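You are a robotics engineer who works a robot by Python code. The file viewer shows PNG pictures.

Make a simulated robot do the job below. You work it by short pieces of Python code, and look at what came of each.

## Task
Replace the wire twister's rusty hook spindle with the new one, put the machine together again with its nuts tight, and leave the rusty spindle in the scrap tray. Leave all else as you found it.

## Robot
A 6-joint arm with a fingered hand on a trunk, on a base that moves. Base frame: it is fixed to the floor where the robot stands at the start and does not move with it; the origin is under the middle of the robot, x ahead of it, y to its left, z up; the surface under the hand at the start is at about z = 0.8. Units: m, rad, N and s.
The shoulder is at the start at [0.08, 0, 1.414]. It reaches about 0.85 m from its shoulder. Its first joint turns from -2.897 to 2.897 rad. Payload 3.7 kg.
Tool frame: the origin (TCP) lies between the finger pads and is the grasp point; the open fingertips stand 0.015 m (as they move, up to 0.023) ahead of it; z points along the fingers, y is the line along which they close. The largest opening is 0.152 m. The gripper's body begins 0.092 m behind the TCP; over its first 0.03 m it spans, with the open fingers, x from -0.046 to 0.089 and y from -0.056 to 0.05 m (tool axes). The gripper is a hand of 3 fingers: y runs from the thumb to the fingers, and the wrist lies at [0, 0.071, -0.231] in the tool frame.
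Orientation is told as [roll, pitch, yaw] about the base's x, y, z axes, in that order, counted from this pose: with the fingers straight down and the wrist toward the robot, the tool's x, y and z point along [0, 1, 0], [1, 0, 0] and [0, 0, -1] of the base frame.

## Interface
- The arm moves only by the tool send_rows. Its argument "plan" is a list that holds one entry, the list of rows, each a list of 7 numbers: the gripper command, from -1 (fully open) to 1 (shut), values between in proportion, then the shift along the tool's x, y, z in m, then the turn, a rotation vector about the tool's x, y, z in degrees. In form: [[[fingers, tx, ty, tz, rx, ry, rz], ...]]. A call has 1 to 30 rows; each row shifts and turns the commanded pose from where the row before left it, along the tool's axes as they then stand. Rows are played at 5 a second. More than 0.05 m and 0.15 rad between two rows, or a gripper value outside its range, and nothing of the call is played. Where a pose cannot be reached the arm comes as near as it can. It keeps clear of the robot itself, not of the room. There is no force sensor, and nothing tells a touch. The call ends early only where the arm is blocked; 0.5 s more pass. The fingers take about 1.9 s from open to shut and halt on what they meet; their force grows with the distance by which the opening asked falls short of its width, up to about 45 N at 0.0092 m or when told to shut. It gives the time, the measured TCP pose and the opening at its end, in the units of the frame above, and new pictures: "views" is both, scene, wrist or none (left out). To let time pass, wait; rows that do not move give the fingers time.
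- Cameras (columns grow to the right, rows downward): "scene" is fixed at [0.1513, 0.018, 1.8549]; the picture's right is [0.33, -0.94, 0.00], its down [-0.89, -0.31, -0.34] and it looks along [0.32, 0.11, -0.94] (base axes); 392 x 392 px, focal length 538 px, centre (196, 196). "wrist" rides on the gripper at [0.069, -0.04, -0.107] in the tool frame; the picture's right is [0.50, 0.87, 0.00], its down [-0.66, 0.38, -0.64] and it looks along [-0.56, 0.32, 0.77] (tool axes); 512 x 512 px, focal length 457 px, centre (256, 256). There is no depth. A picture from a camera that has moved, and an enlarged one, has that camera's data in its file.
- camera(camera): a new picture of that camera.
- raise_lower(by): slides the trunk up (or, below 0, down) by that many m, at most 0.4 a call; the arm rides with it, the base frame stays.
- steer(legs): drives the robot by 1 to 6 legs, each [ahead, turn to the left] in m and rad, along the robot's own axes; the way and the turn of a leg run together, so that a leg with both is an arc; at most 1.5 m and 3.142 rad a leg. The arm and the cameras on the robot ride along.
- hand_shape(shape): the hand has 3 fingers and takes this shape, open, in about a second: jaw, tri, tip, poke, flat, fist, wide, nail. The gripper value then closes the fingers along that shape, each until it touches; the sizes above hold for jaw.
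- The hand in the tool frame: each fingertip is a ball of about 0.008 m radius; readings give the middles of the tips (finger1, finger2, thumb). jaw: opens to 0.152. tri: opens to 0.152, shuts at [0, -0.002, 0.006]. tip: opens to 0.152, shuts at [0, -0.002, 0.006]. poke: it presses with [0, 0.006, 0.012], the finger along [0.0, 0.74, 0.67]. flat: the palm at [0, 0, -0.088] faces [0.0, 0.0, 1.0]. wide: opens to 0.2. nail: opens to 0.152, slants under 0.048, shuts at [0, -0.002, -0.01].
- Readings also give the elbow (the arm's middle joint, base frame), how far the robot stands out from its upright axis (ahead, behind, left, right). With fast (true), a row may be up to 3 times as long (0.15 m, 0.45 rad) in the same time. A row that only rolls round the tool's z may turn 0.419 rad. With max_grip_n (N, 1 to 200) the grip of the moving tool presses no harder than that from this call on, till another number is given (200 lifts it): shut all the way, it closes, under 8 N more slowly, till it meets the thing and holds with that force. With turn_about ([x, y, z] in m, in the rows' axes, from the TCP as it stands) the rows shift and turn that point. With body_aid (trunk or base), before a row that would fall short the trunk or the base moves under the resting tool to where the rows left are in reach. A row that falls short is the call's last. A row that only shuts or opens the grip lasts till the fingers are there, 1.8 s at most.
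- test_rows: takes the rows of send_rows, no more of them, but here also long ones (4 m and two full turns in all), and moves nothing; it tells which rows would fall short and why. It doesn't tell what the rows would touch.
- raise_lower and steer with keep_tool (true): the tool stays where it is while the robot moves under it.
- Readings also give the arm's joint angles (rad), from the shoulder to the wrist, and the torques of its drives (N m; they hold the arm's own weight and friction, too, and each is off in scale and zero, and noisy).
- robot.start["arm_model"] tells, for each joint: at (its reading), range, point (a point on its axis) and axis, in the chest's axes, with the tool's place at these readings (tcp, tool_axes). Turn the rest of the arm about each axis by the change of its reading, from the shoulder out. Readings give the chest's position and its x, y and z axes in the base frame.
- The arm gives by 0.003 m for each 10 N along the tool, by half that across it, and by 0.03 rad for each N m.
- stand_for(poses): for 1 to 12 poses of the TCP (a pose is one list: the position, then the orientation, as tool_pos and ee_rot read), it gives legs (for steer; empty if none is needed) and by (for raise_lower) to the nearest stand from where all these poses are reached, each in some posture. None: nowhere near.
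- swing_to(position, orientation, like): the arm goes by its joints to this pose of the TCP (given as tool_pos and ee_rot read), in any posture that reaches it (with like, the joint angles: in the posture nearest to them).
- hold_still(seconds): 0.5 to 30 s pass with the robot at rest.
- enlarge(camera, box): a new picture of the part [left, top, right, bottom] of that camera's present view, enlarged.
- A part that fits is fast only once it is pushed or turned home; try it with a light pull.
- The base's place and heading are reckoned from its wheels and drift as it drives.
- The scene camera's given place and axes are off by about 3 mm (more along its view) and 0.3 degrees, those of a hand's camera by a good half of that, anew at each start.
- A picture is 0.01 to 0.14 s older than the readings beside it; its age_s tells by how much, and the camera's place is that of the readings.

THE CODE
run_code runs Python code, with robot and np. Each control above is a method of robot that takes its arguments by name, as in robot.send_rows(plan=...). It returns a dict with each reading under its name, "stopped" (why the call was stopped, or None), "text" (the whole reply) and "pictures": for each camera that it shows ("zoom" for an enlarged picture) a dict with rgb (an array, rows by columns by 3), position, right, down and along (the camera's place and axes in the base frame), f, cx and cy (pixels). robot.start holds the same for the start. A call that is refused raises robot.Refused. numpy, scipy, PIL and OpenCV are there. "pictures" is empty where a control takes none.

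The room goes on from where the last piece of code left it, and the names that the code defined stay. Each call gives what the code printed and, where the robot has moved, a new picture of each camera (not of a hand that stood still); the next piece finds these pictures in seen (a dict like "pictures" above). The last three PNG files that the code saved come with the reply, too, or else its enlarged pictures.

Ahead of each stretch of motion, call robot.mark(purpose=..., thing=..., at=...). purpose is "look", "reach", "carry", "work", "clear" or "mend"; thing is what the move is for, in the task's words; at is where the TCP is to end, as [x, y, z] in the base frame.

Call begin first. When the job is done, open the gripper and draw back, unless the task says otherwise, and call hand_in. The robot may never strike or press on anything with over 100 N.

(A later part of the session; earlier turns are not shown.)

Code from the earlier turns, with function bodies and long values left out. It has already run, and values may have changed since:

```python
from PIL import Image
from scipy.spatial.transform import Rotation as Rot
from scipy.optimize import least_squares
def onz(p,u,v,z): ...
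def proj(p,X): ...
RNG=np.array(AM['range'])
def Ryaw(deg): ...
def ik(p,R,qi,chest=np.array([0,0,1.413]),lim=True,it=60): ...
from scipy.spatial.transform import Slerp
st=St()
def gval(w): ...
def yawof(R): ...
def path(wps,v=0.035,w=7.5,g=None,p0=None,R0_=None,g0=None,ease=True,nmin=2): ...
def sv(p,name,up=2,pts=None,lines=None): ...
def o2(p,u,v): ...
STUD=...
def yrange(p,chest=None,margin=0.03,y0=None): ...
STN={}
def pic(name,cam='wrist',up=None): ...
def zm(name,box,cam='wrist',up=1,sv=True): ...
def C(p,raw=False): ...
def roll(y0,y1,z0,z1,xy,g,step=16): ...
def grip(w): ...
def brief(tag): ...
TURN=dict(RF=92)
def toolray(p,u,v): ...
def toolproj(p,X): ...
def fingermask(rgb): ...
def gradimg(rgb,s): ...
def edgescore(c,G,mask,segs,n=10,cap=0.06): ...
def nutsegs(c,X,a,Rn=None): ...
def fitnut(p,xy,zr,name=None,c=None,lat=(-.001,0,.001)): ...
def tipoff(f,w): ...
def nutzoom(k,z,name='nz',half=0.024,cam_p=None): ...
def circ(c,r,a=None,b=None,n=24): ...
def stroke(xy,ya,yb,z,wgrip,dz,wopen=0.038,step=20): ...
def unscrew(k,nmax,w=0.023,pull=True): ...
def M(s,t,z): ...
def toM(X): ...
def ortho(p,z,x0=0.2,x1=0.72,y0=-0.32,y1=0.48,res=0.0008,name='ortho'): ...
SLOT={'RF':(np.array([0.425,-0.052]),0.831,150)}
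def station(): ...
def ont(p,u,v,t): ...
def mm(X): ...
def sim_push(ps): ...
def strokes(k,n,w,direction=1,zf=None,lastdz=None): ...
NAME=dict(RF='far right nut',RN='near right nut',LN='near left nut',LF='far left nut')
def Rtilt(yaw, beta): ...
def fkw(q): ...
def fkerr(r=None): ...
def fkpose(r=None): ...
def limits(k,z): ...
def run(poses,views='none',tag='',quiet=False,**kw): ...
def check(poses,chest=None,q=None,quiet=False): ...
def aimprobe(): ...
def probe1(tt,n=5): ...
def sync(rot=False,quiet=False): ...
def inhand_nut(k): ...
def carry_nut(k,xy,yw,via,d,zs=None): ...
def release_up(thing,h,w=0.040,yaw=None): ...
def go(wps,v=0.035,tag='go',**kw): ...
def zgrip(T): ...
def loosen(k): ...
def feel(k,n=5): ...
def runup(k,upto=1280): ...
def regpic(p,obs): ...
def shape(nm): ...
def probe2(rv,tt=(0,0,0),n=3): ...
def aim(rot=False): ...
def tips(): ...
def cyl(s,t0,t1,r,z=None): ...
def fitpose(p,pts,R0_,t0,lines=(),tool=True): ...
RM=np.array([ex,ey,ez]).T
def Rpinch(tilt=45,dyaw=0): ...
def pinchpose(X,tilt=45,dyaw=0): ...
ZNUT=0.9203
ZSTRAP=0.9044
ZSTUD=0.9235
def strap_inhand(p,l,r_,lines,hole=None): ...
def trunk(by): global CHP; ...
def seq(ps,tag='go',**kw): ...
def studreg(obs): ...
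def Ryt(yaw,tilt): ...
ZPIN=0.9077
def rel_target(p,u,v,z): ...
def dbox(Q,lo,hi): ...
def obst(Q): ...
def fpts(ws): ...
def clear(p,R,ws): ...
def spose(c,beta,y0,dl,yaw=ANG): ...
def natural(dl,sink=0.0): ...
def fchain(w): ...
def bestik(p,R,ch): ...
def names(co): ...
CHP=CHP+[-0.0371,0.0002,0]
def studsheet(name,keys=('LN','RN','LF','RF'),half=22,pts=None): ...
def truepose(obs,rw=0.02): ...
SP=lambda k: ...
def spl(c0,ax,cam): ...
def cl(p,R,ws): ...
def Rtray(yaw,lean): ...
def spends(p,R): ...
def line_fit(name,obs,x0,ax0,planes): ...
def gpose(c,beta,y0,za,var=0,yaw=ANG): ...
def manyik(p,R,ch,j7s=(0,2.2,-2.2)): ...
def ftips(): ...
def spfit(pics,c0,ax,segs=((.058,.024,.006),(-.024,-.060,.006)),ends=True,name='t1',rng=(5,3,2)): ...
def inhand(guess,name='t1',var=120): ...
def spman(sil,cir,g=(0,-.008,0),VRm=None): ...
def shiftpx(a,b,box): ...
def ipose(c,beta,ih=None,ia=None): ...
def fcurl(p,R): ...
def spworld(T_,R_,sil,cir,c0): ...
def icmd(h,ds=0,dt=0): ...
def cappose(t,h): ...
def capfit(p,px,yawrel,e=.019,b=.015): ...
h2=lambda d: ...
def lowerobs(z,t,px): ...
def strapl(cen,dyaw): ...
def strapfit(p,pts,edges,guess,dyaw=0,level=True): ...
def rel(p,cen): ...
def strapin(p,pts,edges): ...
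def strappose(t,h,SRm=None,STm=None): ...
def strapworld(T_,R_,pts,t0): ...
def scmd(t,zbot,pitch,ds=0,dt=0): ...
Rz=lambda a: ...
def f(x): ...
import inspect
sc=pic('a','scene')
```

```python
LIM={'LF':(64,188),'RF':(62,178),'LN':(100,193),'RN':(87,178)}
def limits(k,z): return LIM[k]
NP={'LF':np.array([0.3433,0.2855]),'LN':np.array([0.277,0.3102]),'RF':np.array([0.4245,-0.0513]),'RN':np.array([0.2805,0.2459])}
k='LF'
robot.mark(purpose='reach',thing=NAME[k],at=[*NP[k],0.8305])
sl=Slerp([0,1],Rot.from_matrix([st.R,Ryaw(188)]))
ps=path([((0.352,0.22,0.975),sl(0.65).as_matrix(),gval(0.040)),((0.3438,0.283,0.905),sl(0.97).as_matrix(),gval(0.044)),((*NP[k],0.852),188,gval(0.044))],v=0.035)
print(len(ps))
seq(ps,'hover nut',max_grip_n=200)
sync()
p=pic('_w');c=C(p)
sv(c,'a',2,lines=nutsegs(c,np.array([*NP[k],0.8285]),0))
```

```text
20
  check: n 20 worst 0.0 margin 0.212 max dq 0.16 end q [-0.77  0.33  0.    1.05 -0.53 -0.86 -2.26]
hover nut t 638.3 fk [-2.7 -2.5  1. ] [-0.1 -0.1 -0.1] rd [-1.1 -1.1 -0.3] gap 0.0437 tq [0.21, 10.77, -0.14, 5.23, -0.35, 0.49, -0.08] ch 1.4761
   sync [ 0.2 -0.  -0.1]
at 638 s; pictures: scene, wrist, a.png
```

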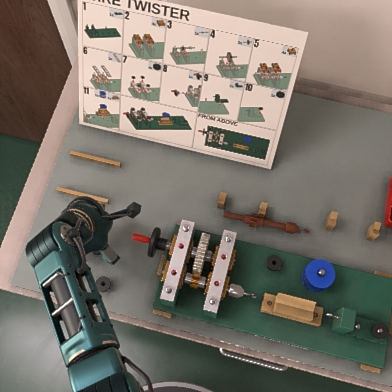

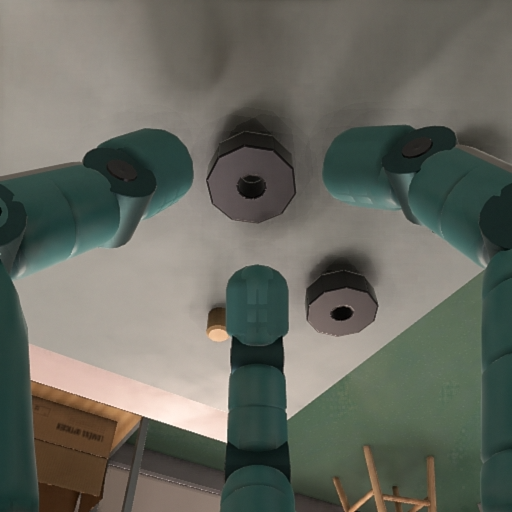

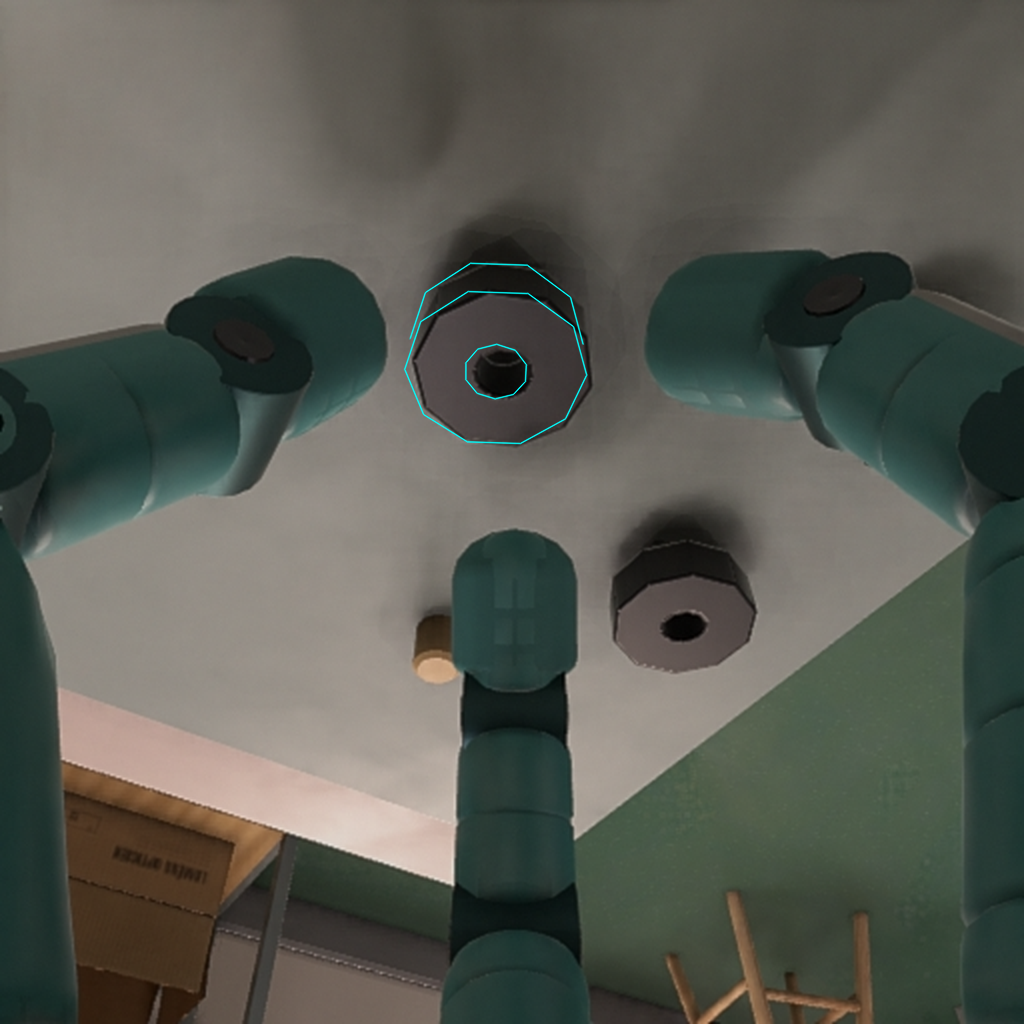

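```python
print(rel_target(p,251.5,186,0.8285), st.p)
print(rel_target(p,342,313,0.8285))
zm('b',[140,205,260,325],'scene',2)
```

```text
seen at [ -1.  246.1 828.5] station-aim [-2.8 -1.9  0.7]
[0.345  0.2869 0.8285] [0.3435 0.2855 0.8519]
seen at [-65.5 276.7 828.5] station-aim [-2.8 -1.9  0.7]
[0.2782 0.312  0.8285]
at 638 s; pictures: b.png
```

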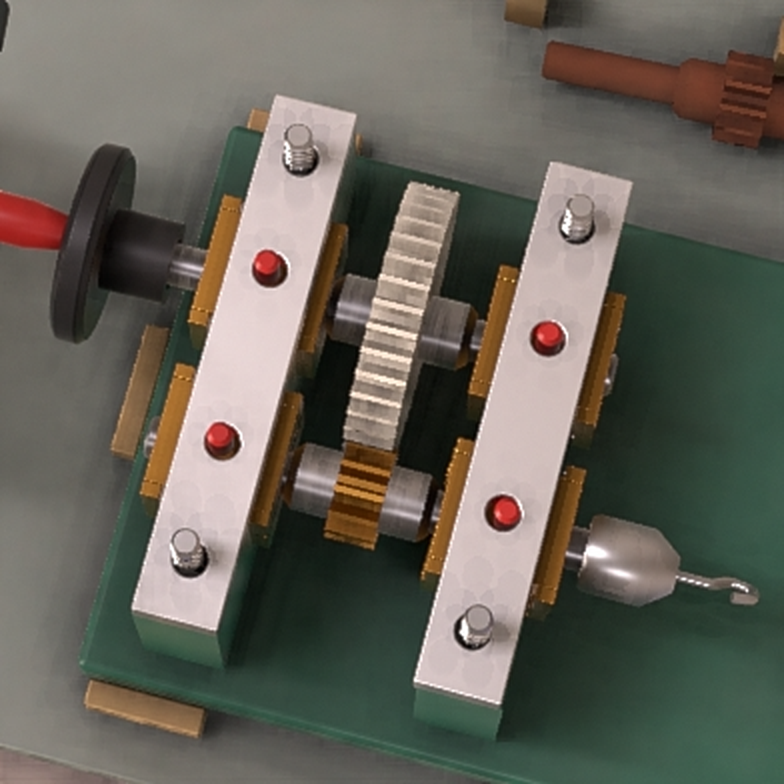

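```python
xy=np.array([0.3448,0.2867])
ps=[(np.array([*xy,z]),Ryaw(188),gval(w)) for z,w in [(0.846,0.042),(0.838,0.040),(0.8325,0.040),(0.8305,0.040)]]
ps+=[(np.array([*xy,0.8305]),Ryaw(188),gval(0.023))]
seq(ps,'grip nut')
ftips()
p=pic('a')
```

```text
check: n 5 worst 0.0 margin 0.76 max dq 0.07 end q [-0.77  0.37  0.    0.9  -0.58 -0.76 -2.18]
grip nut t 640.5 fk [-3.3 -1.5  1. ] [-0.1 -0.2 -0.1] rd [-2.2 -1.7 -0.3] gap 0.0261 tq [-0.75, 10.99, -0.39, 4.44, -0.21, 0.34, -0.1] ch 1.4761
   rho [21.  19.3 19.2] z [4.5 5.  5.3] ang [ 30. 151. -89.]
at 641 s; pictures: scene, wrist
```

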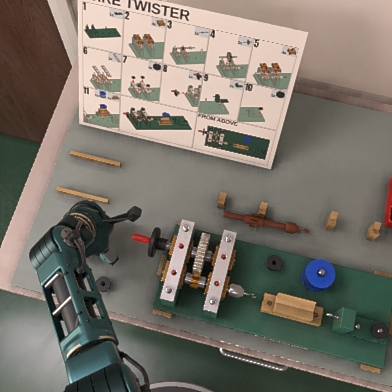

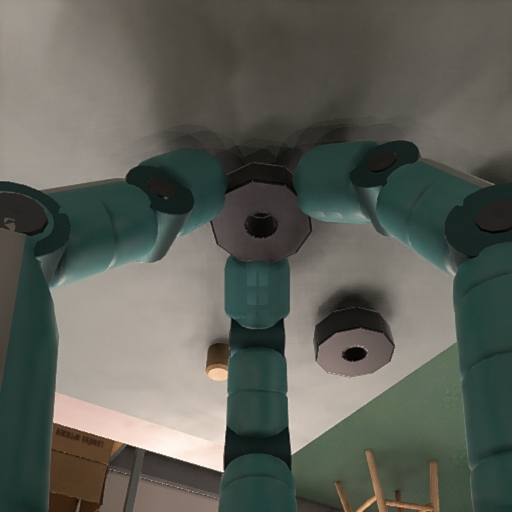

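```python
k='LF'
tg=np.array([*(STUD[k]+[0.0008,0.001]),0.947])
robot.mark(purpose='carry',thing=NAME[k],at=[*STUD[k],0.928])
ps=path([((*st.p[:2],0.86),None,st.g,0.02),((0.352,0.268,0.93),None),((0.39,0.18,0.962),None),((*(tg[:2]+[-0.001,0.004]),0.956),None),(tg,188,st.g,0.008)],v=0.035)
print(len(ps))
seq(ps,'carry nut');sync();ftips()
p=pic('_w');c=C(p,raw=True)
z1=zm('a',[186,110,336,260],'wrist',2)
```

```text
11
  check: n 11 worst 0.0 margin 0.052 max dq 0.17 end q [-0.32  0.22  0.    1.57 -0.13 -1.11 -2.95]
carry nut t 643.2 fk [-1.7 -1.1  2.3] [-0.1 -0.1 -0.2] rd [ 1.  -0.2  2.6] gap 0.0261 tq [-0.02, 8.93, -0.66, 5.43, -0.16, 0.69, -0.06] ch 1.4761
   sync [-0.1 -0.2  0.4] 
   rho [21.  19.3 19.2] z [4.5 5.  5.3] ang [ 30. 151. -89.]
at 643 s; pictures: scene, wrist, a.png
```

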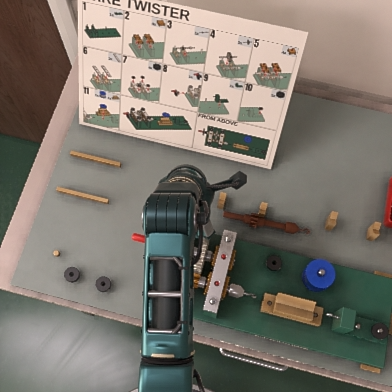

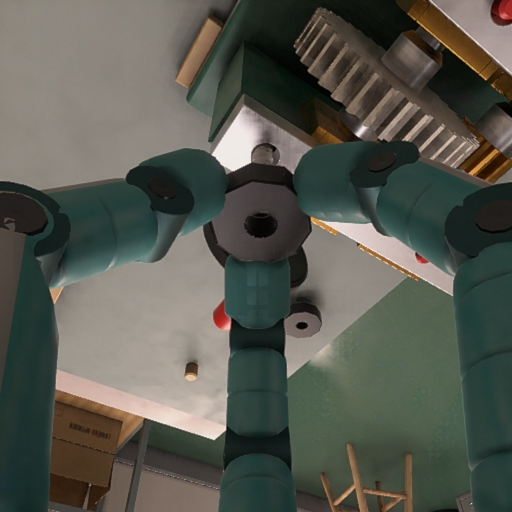

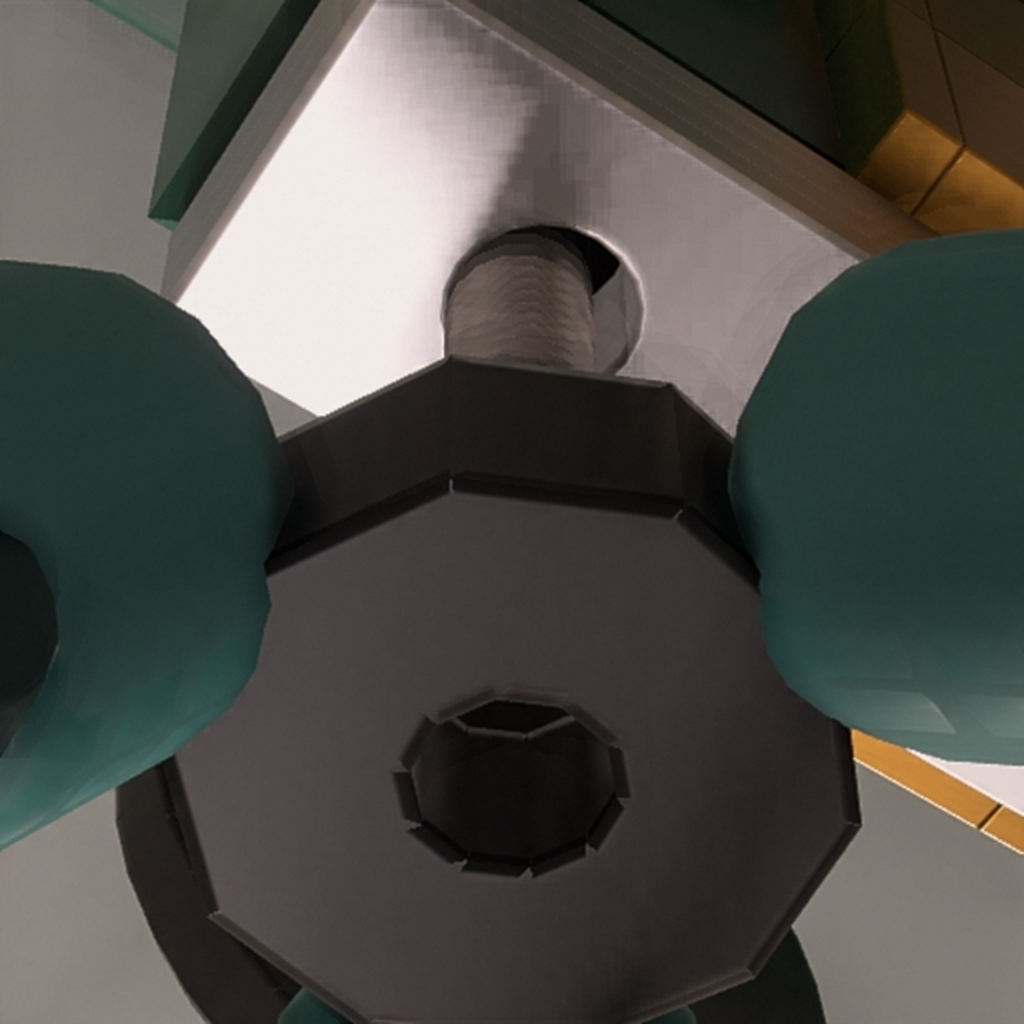

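```python
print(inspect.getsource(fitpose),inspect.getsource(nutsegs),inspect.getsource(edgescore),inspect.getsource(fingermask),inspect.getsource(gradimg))
def nutpose(z,V,B=()):
    """V: {index:(u,v)} top vertices (2x px), clockwise in picture; B the same for the knob's lower edge; returns nut top centre and axes by the raw station"""
    c=C(z,raw=True);p0=STN[z['stn']][0]
    def f(x,pr=True):
        R=Rot.from_rotvec([x[3],x[4],0]).as_matrix();res=[]
        for D,zz in((V,-0.0003),(dict(B),-0.0097)):
            for i,uv in D.items():
                a=x[5]-np.radians(36*i);res+=list(proj(c,x[:3]+R@[.015*np.cos(a),.015*np.sin(a),zz])-np.array(uv)/2)
        return np.array(res)
    s=min([least_squares(f,np.r_[p0,0,0,a],x_scale=[.001]*3+[.01]*3) for a in np.radians([0,90,180,270])],key=lambda s:s.cost)
    R=Rot.from_rotvec([s.x[3],s.x[4],0]).as_matrix()
    print('res',np.abs(s.fun).max().round(1),'top-stn',((s.x[:3]-p0)*1000).round(1),'tilt',np.degrees(s.x[3:5]).round(1),'ang',np.degrees(s.x[5]).round(1)%36,'bottom-stn',((s.x[:3]-R[:,2]*.016-p0)*1000).round(1))
    return s.x[:3],R
N,NR=nutpose(z1,{0:(451,478),1:(682,506),3:(860,825),4:(752,975),7:(210,917),8:(157,760)},{0:(451,357),1:(669,384)})
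c=C(z1,raw=True)
print('station',STN[z1['stn']][0],st.p)
for zz in (0.9044+0.0012,):
    print('hole',onz(c,543/2,310/2,zz))
sv(c,'a',2,lines=[circ(SP('LF')-[0,0,.018]+RM@[-.0015,.0007,0],0.004),circ(onz(c,543/2,310/2,0.9056),0.0055)])
```

```text
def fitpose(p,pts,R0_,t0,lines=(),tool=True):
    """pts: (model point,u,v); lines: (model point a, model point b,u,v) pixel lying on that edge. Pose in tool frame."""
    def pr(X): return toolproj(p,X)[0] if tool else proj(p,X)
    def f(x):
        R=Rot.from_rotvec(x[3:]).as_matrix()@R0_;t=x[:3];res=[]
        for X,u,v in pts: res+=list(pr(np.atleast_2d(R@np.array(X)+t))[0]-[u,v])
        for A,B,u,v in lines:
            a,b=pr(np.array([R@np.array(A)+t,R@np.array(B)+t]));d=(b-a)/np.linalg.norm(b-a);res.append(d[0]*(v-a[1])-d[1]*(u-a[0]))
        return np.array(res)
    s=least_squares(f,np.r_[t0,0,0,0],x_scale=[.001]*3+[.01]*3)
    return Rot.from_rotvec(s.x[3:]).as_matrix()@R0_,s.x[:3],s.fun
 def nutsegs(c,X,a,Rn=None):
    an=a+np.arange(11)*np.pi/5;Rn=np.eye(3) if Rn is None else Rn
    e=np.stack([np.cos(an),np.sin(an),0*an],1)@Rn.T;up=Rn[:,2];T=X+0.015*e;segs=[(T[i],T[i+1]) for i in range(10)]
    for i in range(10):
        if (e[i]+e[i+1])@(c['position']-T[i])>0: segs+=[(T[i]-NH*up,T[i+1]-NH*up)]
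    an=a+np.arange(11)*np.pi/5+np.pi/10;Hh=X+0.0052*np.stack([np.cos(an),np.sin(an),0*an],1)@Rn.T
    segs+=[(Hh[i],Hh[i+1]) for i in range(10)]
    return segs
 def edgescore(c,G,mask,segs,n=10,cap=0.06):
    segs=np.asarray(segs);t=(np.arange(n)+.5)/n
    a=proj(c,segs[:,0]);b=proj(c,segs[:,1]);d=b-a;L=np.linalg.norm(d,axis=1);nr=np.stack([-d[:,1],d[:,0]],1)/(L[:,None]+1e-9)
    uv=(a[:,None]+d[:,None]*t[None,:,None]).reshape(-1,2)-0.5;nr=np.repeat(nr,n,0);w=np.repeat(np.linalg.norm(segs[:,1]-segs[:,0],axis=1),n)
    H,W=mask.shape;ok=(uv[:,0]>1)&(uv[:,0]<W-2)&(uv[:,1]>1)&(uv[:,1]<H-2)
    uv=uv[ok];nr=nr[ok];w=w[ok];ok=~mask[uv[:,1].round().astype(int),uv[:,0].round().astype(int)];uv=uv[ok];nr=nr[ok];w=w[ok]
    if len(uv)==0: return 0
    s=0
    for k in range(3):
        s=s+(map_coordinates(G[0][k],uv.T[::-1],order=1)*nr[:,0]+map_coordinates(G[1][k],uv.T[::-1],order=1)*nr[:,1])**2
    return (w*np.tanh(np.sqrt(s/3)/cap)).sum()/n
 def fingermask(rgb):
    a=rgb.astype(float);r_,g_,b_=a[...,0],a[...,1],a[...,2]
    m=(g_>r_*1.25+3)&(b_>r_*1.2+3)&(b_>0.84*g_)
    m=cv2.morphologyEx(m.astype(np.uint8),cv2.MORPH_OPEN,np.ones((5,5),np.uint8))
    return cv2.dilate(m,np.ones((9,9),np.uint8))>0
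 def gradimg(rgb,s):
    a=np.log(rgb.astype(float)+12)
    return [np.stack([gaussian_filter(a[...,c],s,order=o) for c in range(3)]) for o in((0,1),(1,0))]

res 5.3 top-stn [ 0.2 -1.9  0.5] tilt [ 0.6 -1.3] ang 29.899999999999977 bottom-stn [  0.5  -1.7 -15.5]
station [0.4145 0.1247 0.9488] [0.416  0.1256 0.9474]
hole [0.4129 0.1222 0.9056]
at 643 s; pictures: a.png
```

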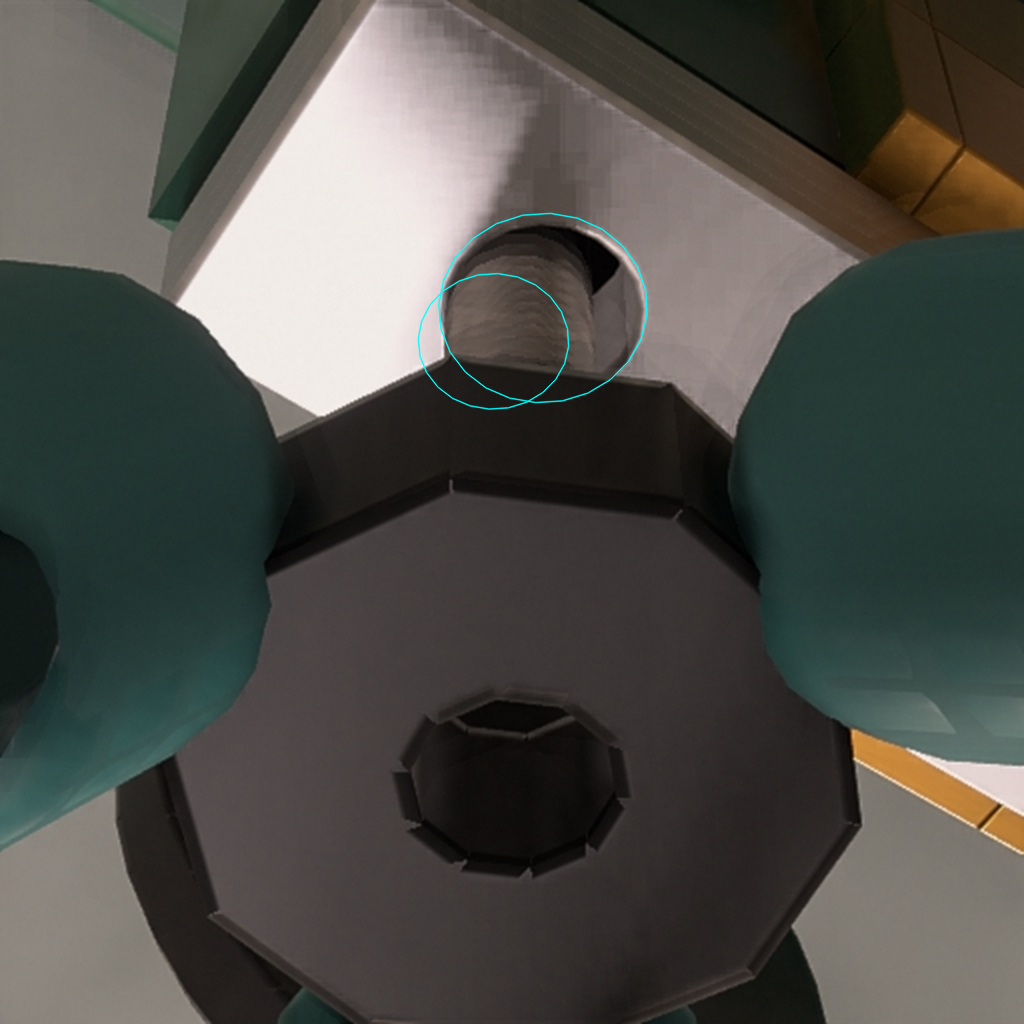

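```python
cs=C(sc)
def sp(U,V,z): return onz(cs,140+U*120/784,205+V*120/784,z)
LM={'LF':sp(298,138,ZSTUD),'RF':sp(579,208,ZSTUD),'LN':sp(184,544,ZSTUD),'RN':sp(478,619,ZSTUD),'pLF':sp(268,265,ZPIN),'pLN':sp(218,437,ZPIN),'pRF':sp(548,337,ZPIN),'pRN':sp(505,511,ZPIN),
 'cLF1':sp(275,95,ZSTRAP),'cLF2':sp(357,115,ZSTRAP),'cRF1':sp(550,162,ZSTRAP),'cRF2':sp(632,182,ZSTRAP),'cLN1':sp(133,609,ZSTRAP),'cLN2':sp(219,631,ZSTRAP),'cRN1':sp(415,684,ZSTRAP),'cRN2':sp(502,706,ZSTRAP)}
for k_,v in LM.items(): print(k_,v,mm(v))
z2=zm('a',[412,0,512,100]);z3=zm('b',[195,70,295,170]);z4=zm('c',[380,210,480,310])
```

```text
LF [0.4143 0.1244 0.9235] [ 57.4  80.4 923.5]
RF [0.4212 0.0449 0.9235] [ 57.6   0.5 923.5]
LN [0.2984 0.1148 0.9235] [-59.   80.5 923.5]
RN [0.3056 0.0348 0.9235] [-58.4   0.1 923.5]
pLF [0.3814 0.1217 0.9077] [ 24.3  80.3 907.7]
pLN [0.3314 0.118  0.9077] [-25.9  80.9 907.7]
pRF [0.3879 0.0419 0.9077] [ 24.1   0.3 907.7]
pRN [0.3382 0.0376 0.9077] [-25.7   0.2 907.7]
cLF1 [0.4295 0.1371 0.9044] [ 73.5  91.7 904.4]
cLF2 [0.4316 0.1132 0.9044] [ 73.7  67.7 904.4]
cRF1 [0.4367 0.0574 0.9044] [ 74.1  11.7 904.4]
cRF2 [0.4388 0.0338 0.9044] [ 74.2 -12.  904.4]
cLN1 [0.2804 0.1237 0.9044] [-76.2  90.8 904.4]
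cLN2 [0.2825 0.0998 0.9044] [-76.   66.8 904.4]
cRN1 [0.2868 0.0455 0.9044] [-76.3  12.4 904.4]
cRN2 [0.289  0.0217 0.9044] [-76.  -11.5 904.4]
at 643 s; pictures: a.png, b.png, c.png
```

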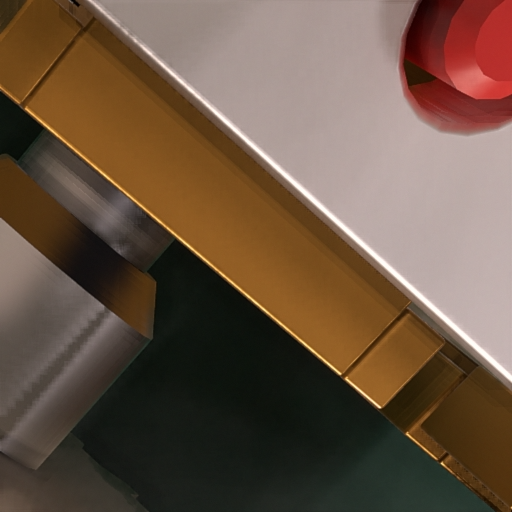

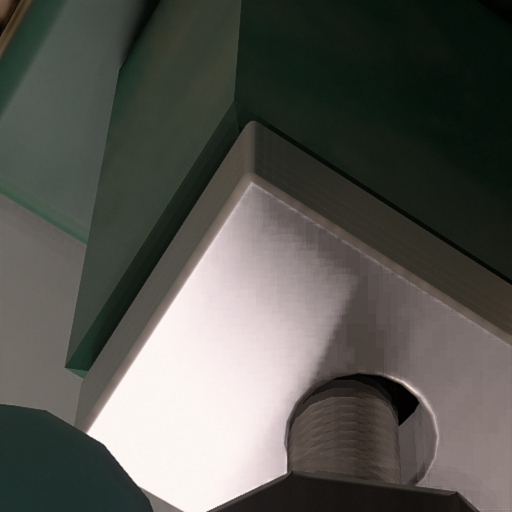

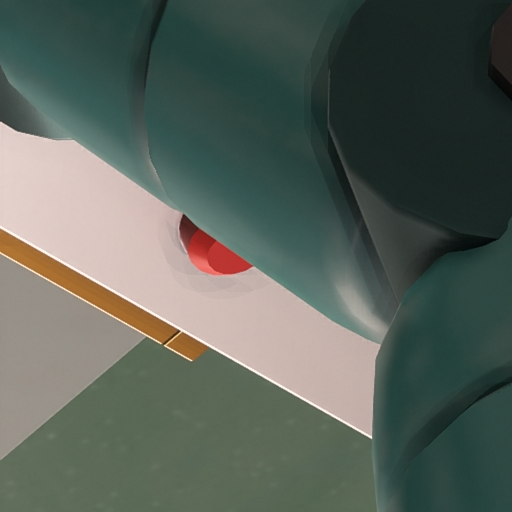

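```python
def truefit(pts,lines,rw=0.3):
    """pts:(pic,X,u,v); lines:(pic,A,B,u,v). returns correction (translation at TCP, rotation) of the raw station"""
    tp,tR=STN[(pts or lines)[0][0]['stn']]
    def f(x):
        res=[];Rr=Rot.from_rotvec(x[3:]).as_matrix()@tR
        def rr(pp,u,v):
            o,d=toolray(pp,u,v);return tp+x[:3]+Rr@o,Rr@d/np.linalg.norm(d)
        for pp,X,u,v in pts:
            o,d=rr(pp,u,v);res+=list(np.cross(np.array(X)-o,d)*1000)
        for pp,A,B,u,v in lines:
            o,d=rr(pp,u,v);n=np.cross(d,B-A);res.append((A-o)@n/np.linalg.norm(n)*1000)
        return np.r_[res,np.degrees(x[3:])*0.3/rw,x[:3]*1000*0.05]
    s=least_squares(f,np.zeros(6),x_scale=[.001]*3+[.005]*3)
    print('true-stn',(s.x[:3]*1000).round(1),'rot',np.degrees(s.x[3:]).round(2),'res',np.abs(s.fun[:-6]).max().round(2))
    return tp+s.x[:3],Rot.from_rotvec(s.x[3:]).as_matrix()@tR
L_=LM
Tt,Rt=truefit([(z3,L_['cLF2'],252,179),(z2,L_['pRF'],516,43),(z4,L_['pLN'],232,256)],
  [(z2,L_['cRF1'],L_['cRN1'],100,12),(z2,L_['cRF1'],L_['cRN1'],500,373),(z4,L_['cLF1'],L_['cLN1'],10,229),(z4,L_['cLF1'],L_['cLN1'],360,431),(z3,L_['cLF2'],L_['cLN2'],500,335),(z3,L_['cLF1'],L_['cLF2'],90,428)])
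def hit(pp,u,v,z,T,R):
    o,d=toolray(pp,u,v);o=T+R@o;d=R@d;return o+d*(z-o[2])/d[2]
print('TCP',Tt,'aim',st.p)
print('stud base',hit(z1,260,150,ZSTRAP,Tt,Rt),'map',L_['LF'])
for dz in (0.0005,-0.001): print('nut top',hit(z1,513/2,785/2,Tt[2]+dz,Tt,Rt))
```

```text
true-stn [1.6 0.8 0.1] rot [-0.08  0.03  0.01] res 0.31
TCP [0.4161 0.1255 0.9488] aim [0.416  0.1256 0.9474]
stud base [0.4153 0.1237 0.9044] map [0.4143 0.1244 0.9235]
nut top [0.4165 0.1234 0.9493]
nut top [0.4158 0.1242 0.9478]
at 643 s; pictures: none, as the robot has not moved
```

```python
xy=st.p[:2]+[-0.0012,0.0002]
ps=[(np.array([*xy,z]),Ryaw(188),st.g) for z in (0.9435,0.9405,0.938,0.936,0.9345)]
seq(ps,'nut on');sync();ftips()
z1b=zm('a',[186,110,336,260],'wrist',1)
```

```text
check: n 5 worst 0.0 margin 0.055 max dq 0.02 end q [-0.32  0.22  0.    1.54 -0.13 -1.07 -2.94]
nut on t 644.7 fk [-2.6 -1.   0.9] [-0.1 -0.2 -0.2] rd [ 0.  -1.5 -0.5] gap 0.0265 tq [0.63, 8.19, -1.1, 4.64, -0.02, 0.13, -0.1] ch 1.4761
   sync [ 0.   0.1 -0.1] 
   rho [21.  19.3 19.2] z [4.5 5.  5.3] ang [ 30. 151. -89.]
at 645 s; pictures: scene, wrist, a.png
```

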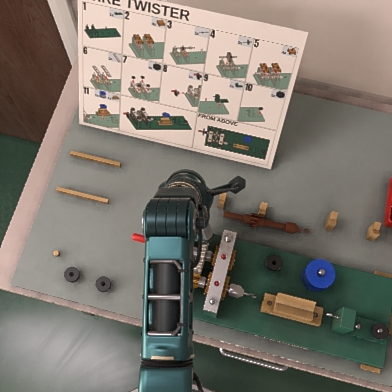

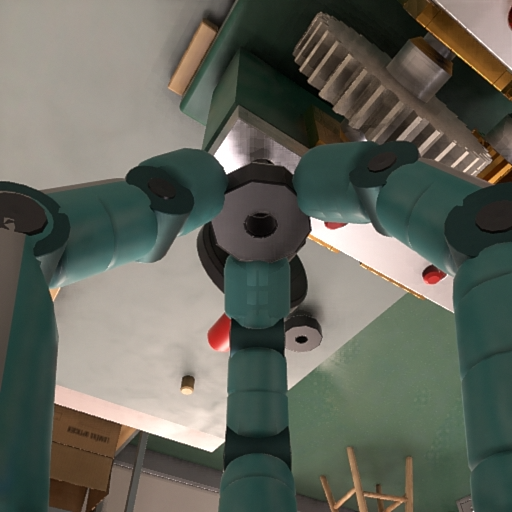

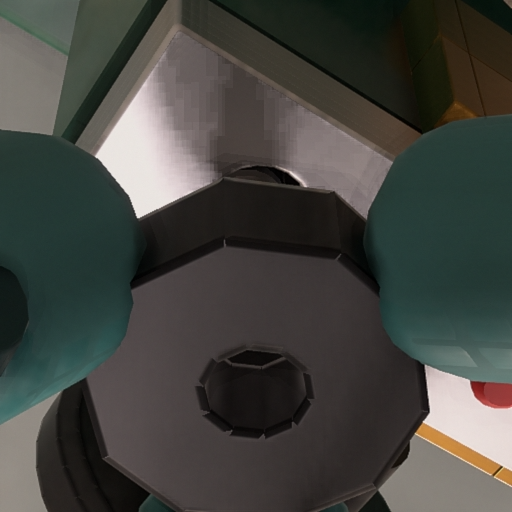

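```python
k='LF'
ps=[(np.array([*xy,z]),Ryaw(188),st.g) for z in (0.931,0.9275,0.9255,0.9245)]
seq(ps,'nut seat')
robot.mark(purpose='work',thing=NAME[k],at=[*xy,0.924])
AX_={'LF':np.array([0.4151,0.1252])}
ps=roll(188,64,0.9245,0.9240,AX_[k],st.g,step=20)
seq(ps,'stroke1');sync();ftips()
pz=nutzoom(k,st.p[2],'E1');print(fitnut(pz,STUD[k],(0.921,0.931),'f1'))
```

```text
check: n 4 worst 0.0 margin 0.062 max dq 0.03 end q [-0.32  0.22  0.    1.5  -0.13 -1.03 -2.94]
nut seat t 646.0 fk [-1.2 -0.4  2.6] [-0.  -0.3 -0.2] rd [ 0.6 -0.8  1.7] gap 0.0265 tq [-0.43, 7.14, -0.44, 3.75, 0.07, -0.11, -0.17] ch 1.4761
  check: n 8 worst 0.0 margin 0.079 max dq 0.38 end q [-0.39  0.67  0.    0.74 -0.47 -1.93 -0.77]
stroke1 t 648.1 fk [-1.5 -1.6  2.7] [-0.2 -0.4 -0.2] rd [ 0.2 -3.   0.5] gap 0.0267 tq [-1.14, 10.7, -0.17, 2.3, 0.48, -0.85, -0.41] ch 1.4772
   sync [-0.  -0.  -0.1] 
   rho [21.  19.3 18.3] z [4.5 5.  4.8] ang [ 30. 151. -90.]
(np.float64(0.9225), np.float64(15.4), np.float64(0.6), np.float64(0.067))
at 648 s; pictures: scene, wrist, f1.png
```

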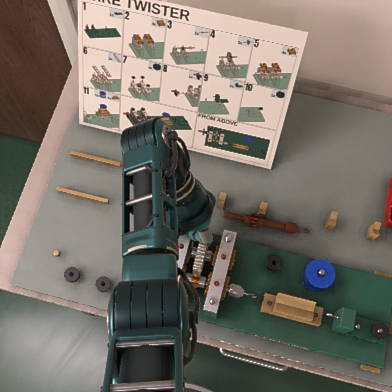

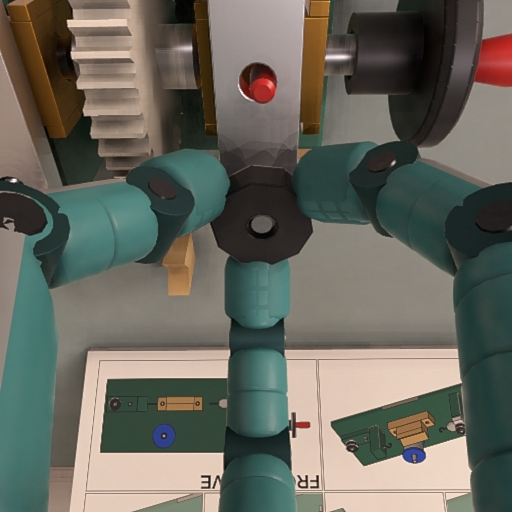

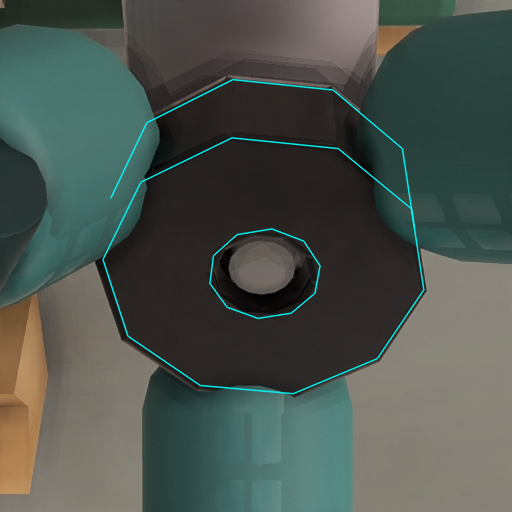

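```python
AX_={'LF':np.array([0.4153,0.1253])}
TURN['LF']=1325
def tight(k,n,w=0.023,press=0.0008,zmin=0.9230,ya=None,yb=None,step=22):
    sp_,sR,sg=st.p.copy(),st.R.copy(),st.g;ps=[];T=TURN[k]
    b,a=LIM[k];a=a if ya is None else ya;b=b if yb is None else yb
    for i in range(n):
        z=max(zmin,ZNUT+T/360*0.00125+0.0008);z1_=max(zmin-0.0003,z+(b-a)/360*0.00125-press)
        q=stroke(AX_[k],a,b,z,w,z1_-z,step=step);ps+=q;st.p,st.R,st.g=q[-1];T+=b-a
    st.p,st.R,st.g=sp_,sR,sg
    assert check(ps,quiet=True)[0]<5e-4
    run(ps,tag='t'+k,quiet=True);TURN[k]=T;brief('%s %d'%(k,T))
def look(k,name='a'):
    pz=nutzoom(k,ZNUT+max(0,TURN[k])/360*0.00125+0.004,'E1',half=0.02);Image.fromarray(pz['rgb']).save(name+'.png');return pz
tight('LF',2);ftips();pz=look('LF')
```

```text
LF 1077 t 658.9 fk [-2.3 -1.2  0.9] [ 0.1 -0.2 -0.1] rd [-1.9 -0.9 -0.3] gap 0.0284 tq [0.12, 14.78, -0.49, 4.67, -0.82, -0.37, 0.03] ch 1.4776
   rho [19.4 19.3 19.4] z [4.7 5.  3.5] ang [ 31. 151. -91.]
at 659 s; pictures: scene, wrist, a.png
```

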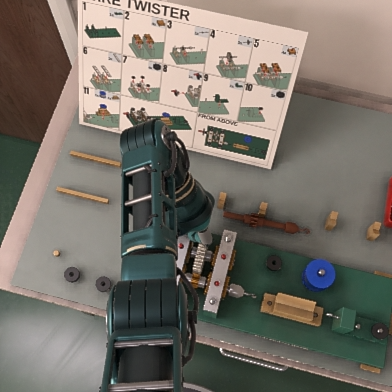

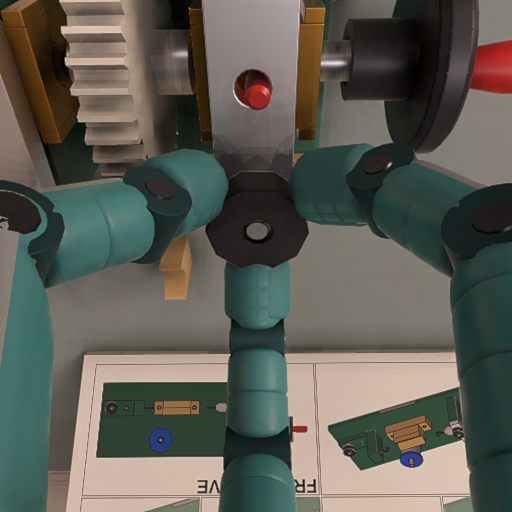

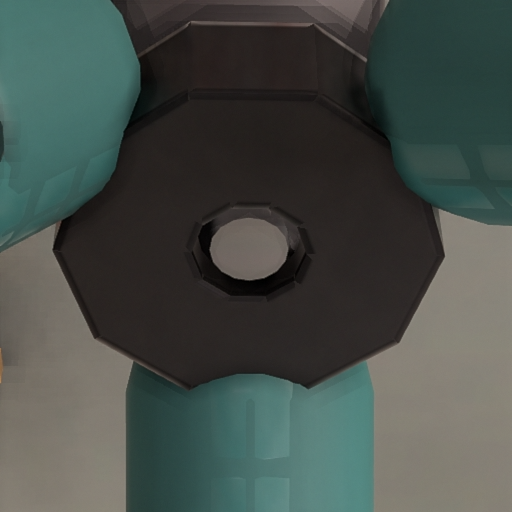

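```python
tight('LF',3);ftips();tight('LF',3);ftips();pz=look('LF')
```

```text
LF 705 t 674.4 fk [-2.1 -1.2  0.9] [-0.3 -0.3 -0.1] rd [-1.5 -1.4 -1.3] gap 0.0283 tq [0.53, 14.86, -0.29, 4.52, -0.67, -0.34, -0.04] ch 1.4774
   rho [18.7 19.4 18.6] z [4.8 4.9 2.9] ang [ 28. 152. -90.]
LF 333 t 689.9 fk [-3.  -1.9 -0.1] [-0.2 -0.3 -0.3] rd [-0.6 -1.3 -2.1] gap 0.0295 tq [-0.77, 13.11, -0.1, 3.49, 0.28, -0.96, -0.41] ch 1.4758
   rho [19.9 18.4 17.9] z [4.7 3.8 4. ] ang [ 29. 151. -90.]
at 690 s; pictures: scene, wrist, a.png
```

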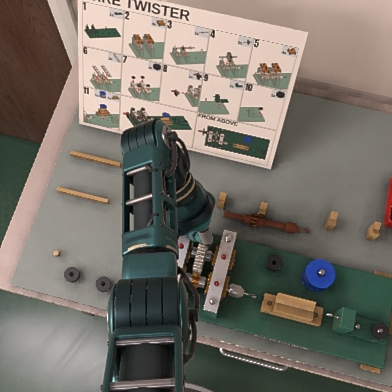

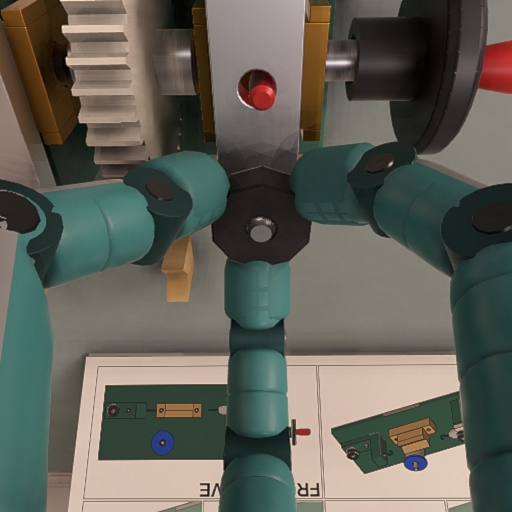

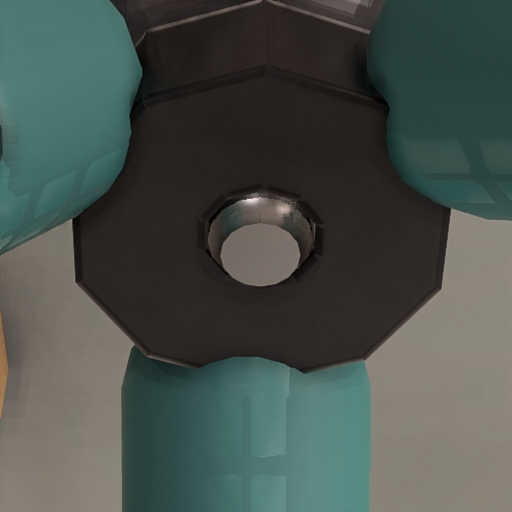

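```python
def nang(k,name='f1'):
    pz=nutzoom(k,st.p[2],'E1');f=fitnut(pz,STUD[k],(0.9175,0.926),name,lat=(-.002,-.001,0,.001,.002));print(k,'fit',[float(x) for x in f],'yaw',round(yawof(STN[pz['stn']][1]),1));return f
nang('LF','a');tight('LF',1);ftips();nang('LF','b')
```

```text
LF fit [0.9187, 1.8, 0.1, 0.062] yaw 63.7
LF 209 t 695.7 fk [-3.7 -1.3 -0.4] [-0.3  0.1  0.1] rd [-0.9 -1.2 -2.1] gap 0.029 tq [-0.05, 17.69, -0.3, 6.05, -0.78, -0.17, 0.04] ch 1.477
   rho [18.5 19.9 18.8] z [4.2 4.6 3.1] ang [ 31. 150. -91.]
LF fit [0.9196, 24.4, -0.0, 0.072] yaw 64.0
at 696 s; pictures: scene, wrist, a.png, b.png
```

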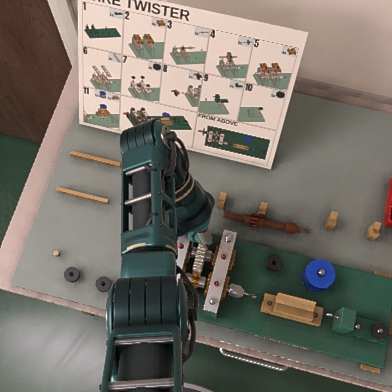

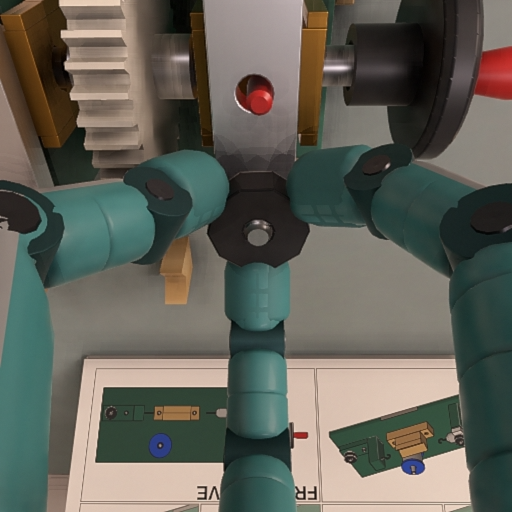

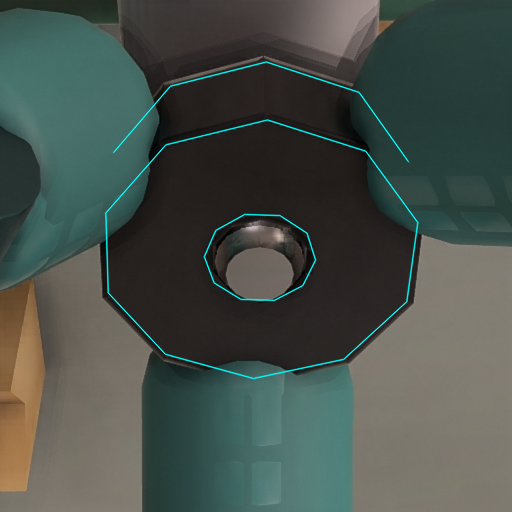

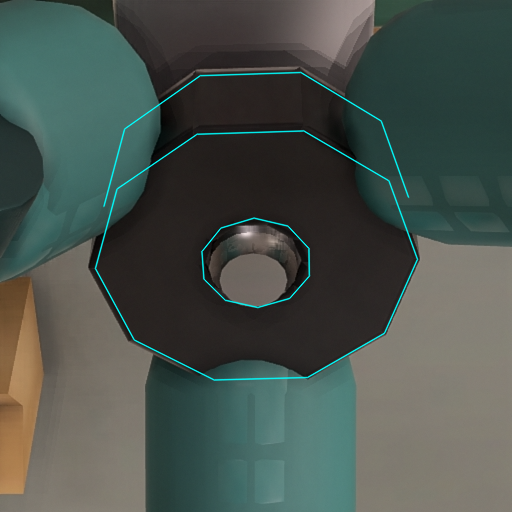

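```python
tight('LF',1,w=0.018,step=18);ftips();nang('LF','b')
```

```text
LF 85 t 702.0 fk [-2.6 -0.5  0.9] [-0.2 -0.1 -0. ] rd [ 0.2 -0.1  0.3] gap 0.0236 tq [0.12, 14.06, -0.16, 4.19, -0.42, -0.31, -0.12] ch 1.4769
   rho [20.4 19.5 19.5] z [5.1 5.8 6. ] ang [ 31. 150. -90.]
LF fit [0.9179, 9.2, -0.1, 0.068] yaw 63.9
at 702 s; pictures: scene, wrist, b.png
```

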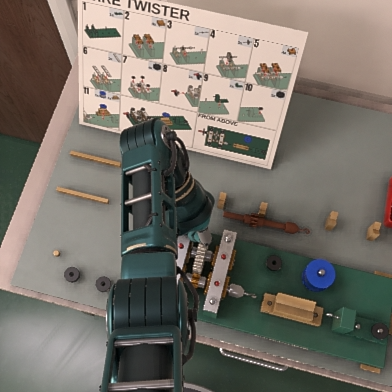

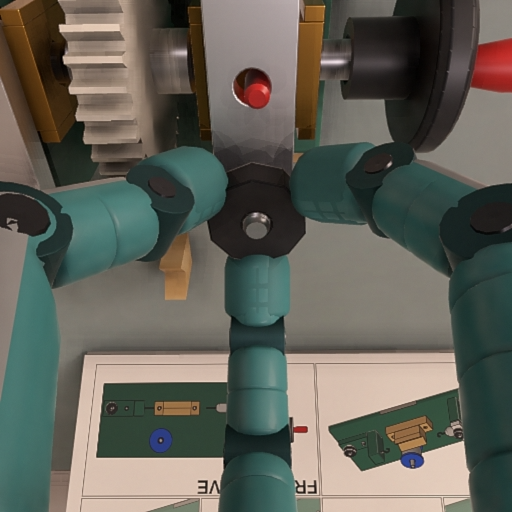

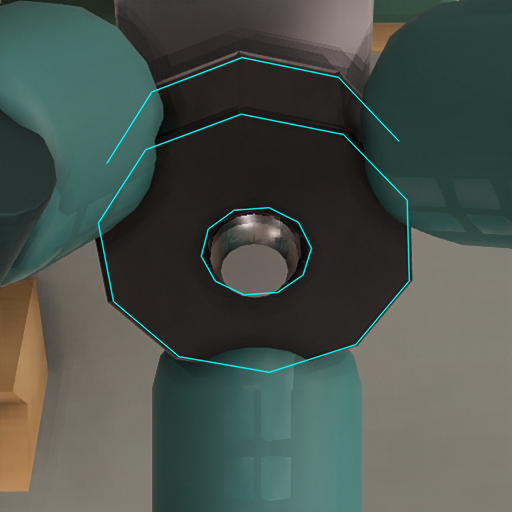

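```python
def back(k,z,ya=None,wopen=0.038):
    a=LIM[k][1] if ya is None else ya
    ps=grip(wopen)+roll(yawof(st.R),a,st.p[2],z,AX_[k],gval(wopen),step=22)
    assert check(ps,quiet=True)[0]<5e-4
    run(ps,tag='back'+k,quiet=True);brief('back')
back('LF',0.9215);ftips()
pz=look('LF')
print([toolproj(pic('_w'),np.array([0,0,z]))[0].round(1) for z in (-0.002,0,0.002,0.004)])
```

```text
back t 705.6 fk [-3.9 -1.3 -0.3] [-0.1  0.   0.1] rd [-1.4 -1.  -1.6] gap 0.0378 tq [0.62, 9.18, -0.7, 5.26, -0.12, 0.66, -0.1] ch 1.4769
   rho [27.6 28.2 28.1] z [5.2 6.6 6.1] ang [ 30. 151. -91.]
[array([[257.7, 233.5]]), array([[257.6, 229.3]]), array([[257.6, 225.2]]), array([[257.6, 221.2]])]
at 706 s; pictures: scene, wrist, a.png
```

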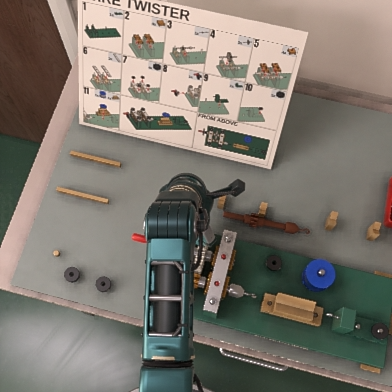

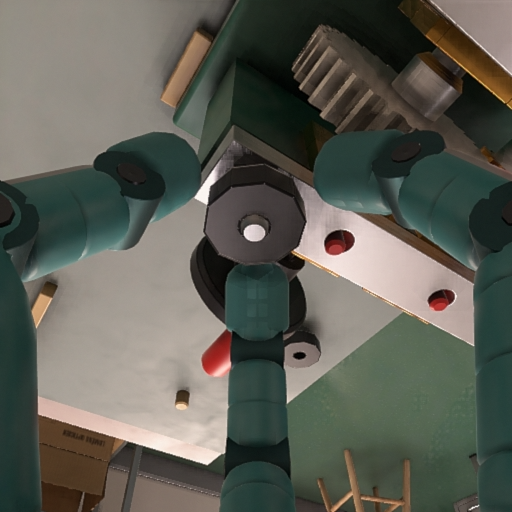

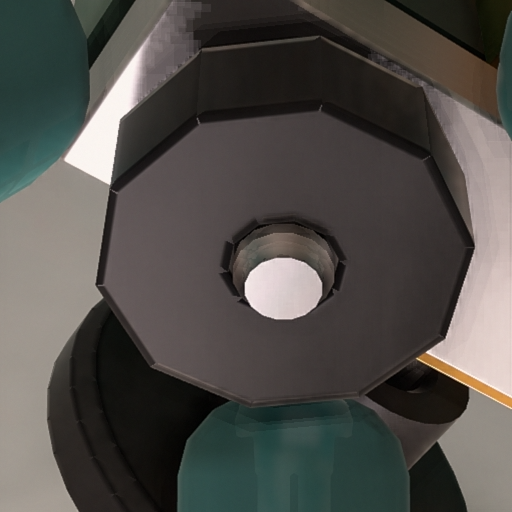

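```python
def turn(k,yb,w,z=None,step=12,xy=None):
    z=st.p[2] if z is None else z;xy=AX_[k] if xy is None else xy;y=yawof(st.R);ps=[]
    if abs(st.g-gval(w))>1e-6: ps+=[(st.p.copy(),st.R.copy(),gval(w))]
    ps+=roll(y,yb,st.p[2],z,xy,gval(w),step=step)
    assert check(ps,quiet=True)[0]<5e-4
    run(ps,tag='turn'+k,quiet=True);brief('turn');ftips()
nang('LF','a')
turn('LF',128,0.018,0.9215);nang('LF','b')
```

```text
LF fit [0.9217, 9.1, 2.1, 0.131] yaw 188.1
turn t 708.1 fk [-3.1 -0.6 -0.9] [-0.2 -0.4  0.1] rd [-0.8 -0.3 -1.5] gap 0.025 tq [0.88, 11.75, -0.57, 5.46, -1.47, 0.18, -0.13] ch 1.4777
   rho [17.4 18.6 20.4] z [5.4 5.3 4.6] ang [ 32. 150. -91.]
LF fit [0.9187, 20.0, 1.4, 0.085] yaw 128.0
at 708 s; pictures: scene, wrist, a.png, b.png
```

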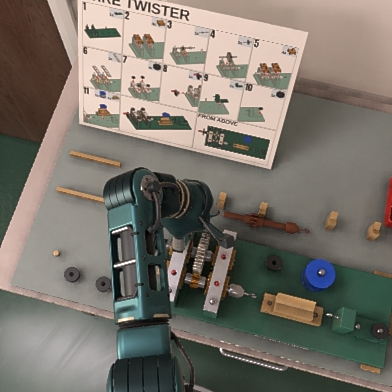

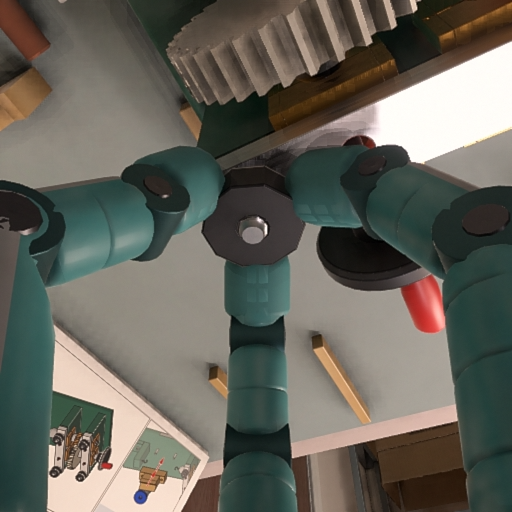

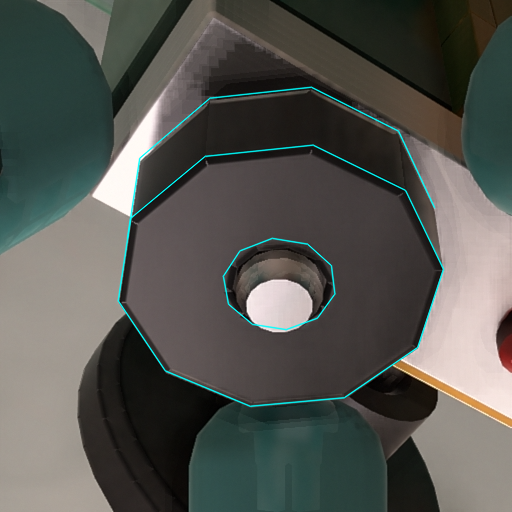

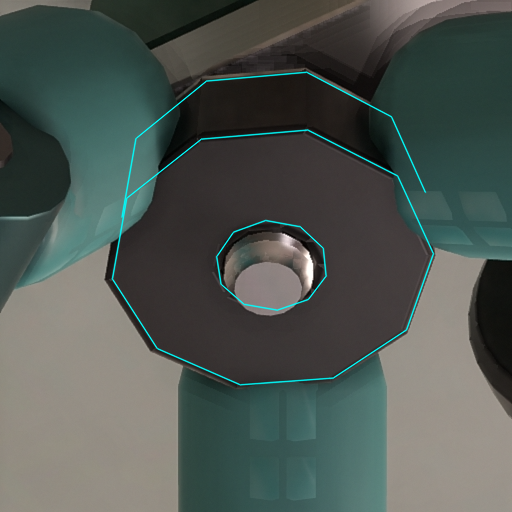

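```python
turn('LF',64,0.018,0.9218);nang('LF','b')
```

```text
turn t 709.9 fk [-2.1 -0.3 -0.3] [ 0.  -0.5 -0. ] rd [-0.1  0.3 -2. ] gap 0.0247 tq [1.81, 14.43, -0.37, 3.98, -1.34, -1.37, -0.06] ch 1.4777
   rho [18.  18.6 20.4] z [4.8 5.3 4.6] ang [ 30. 150. -91.]
LF fit [0.9183, 24.3, -0.8, 0.064] yaw 64.0
at 710 s; pictures: scene, wrist, b.png
```

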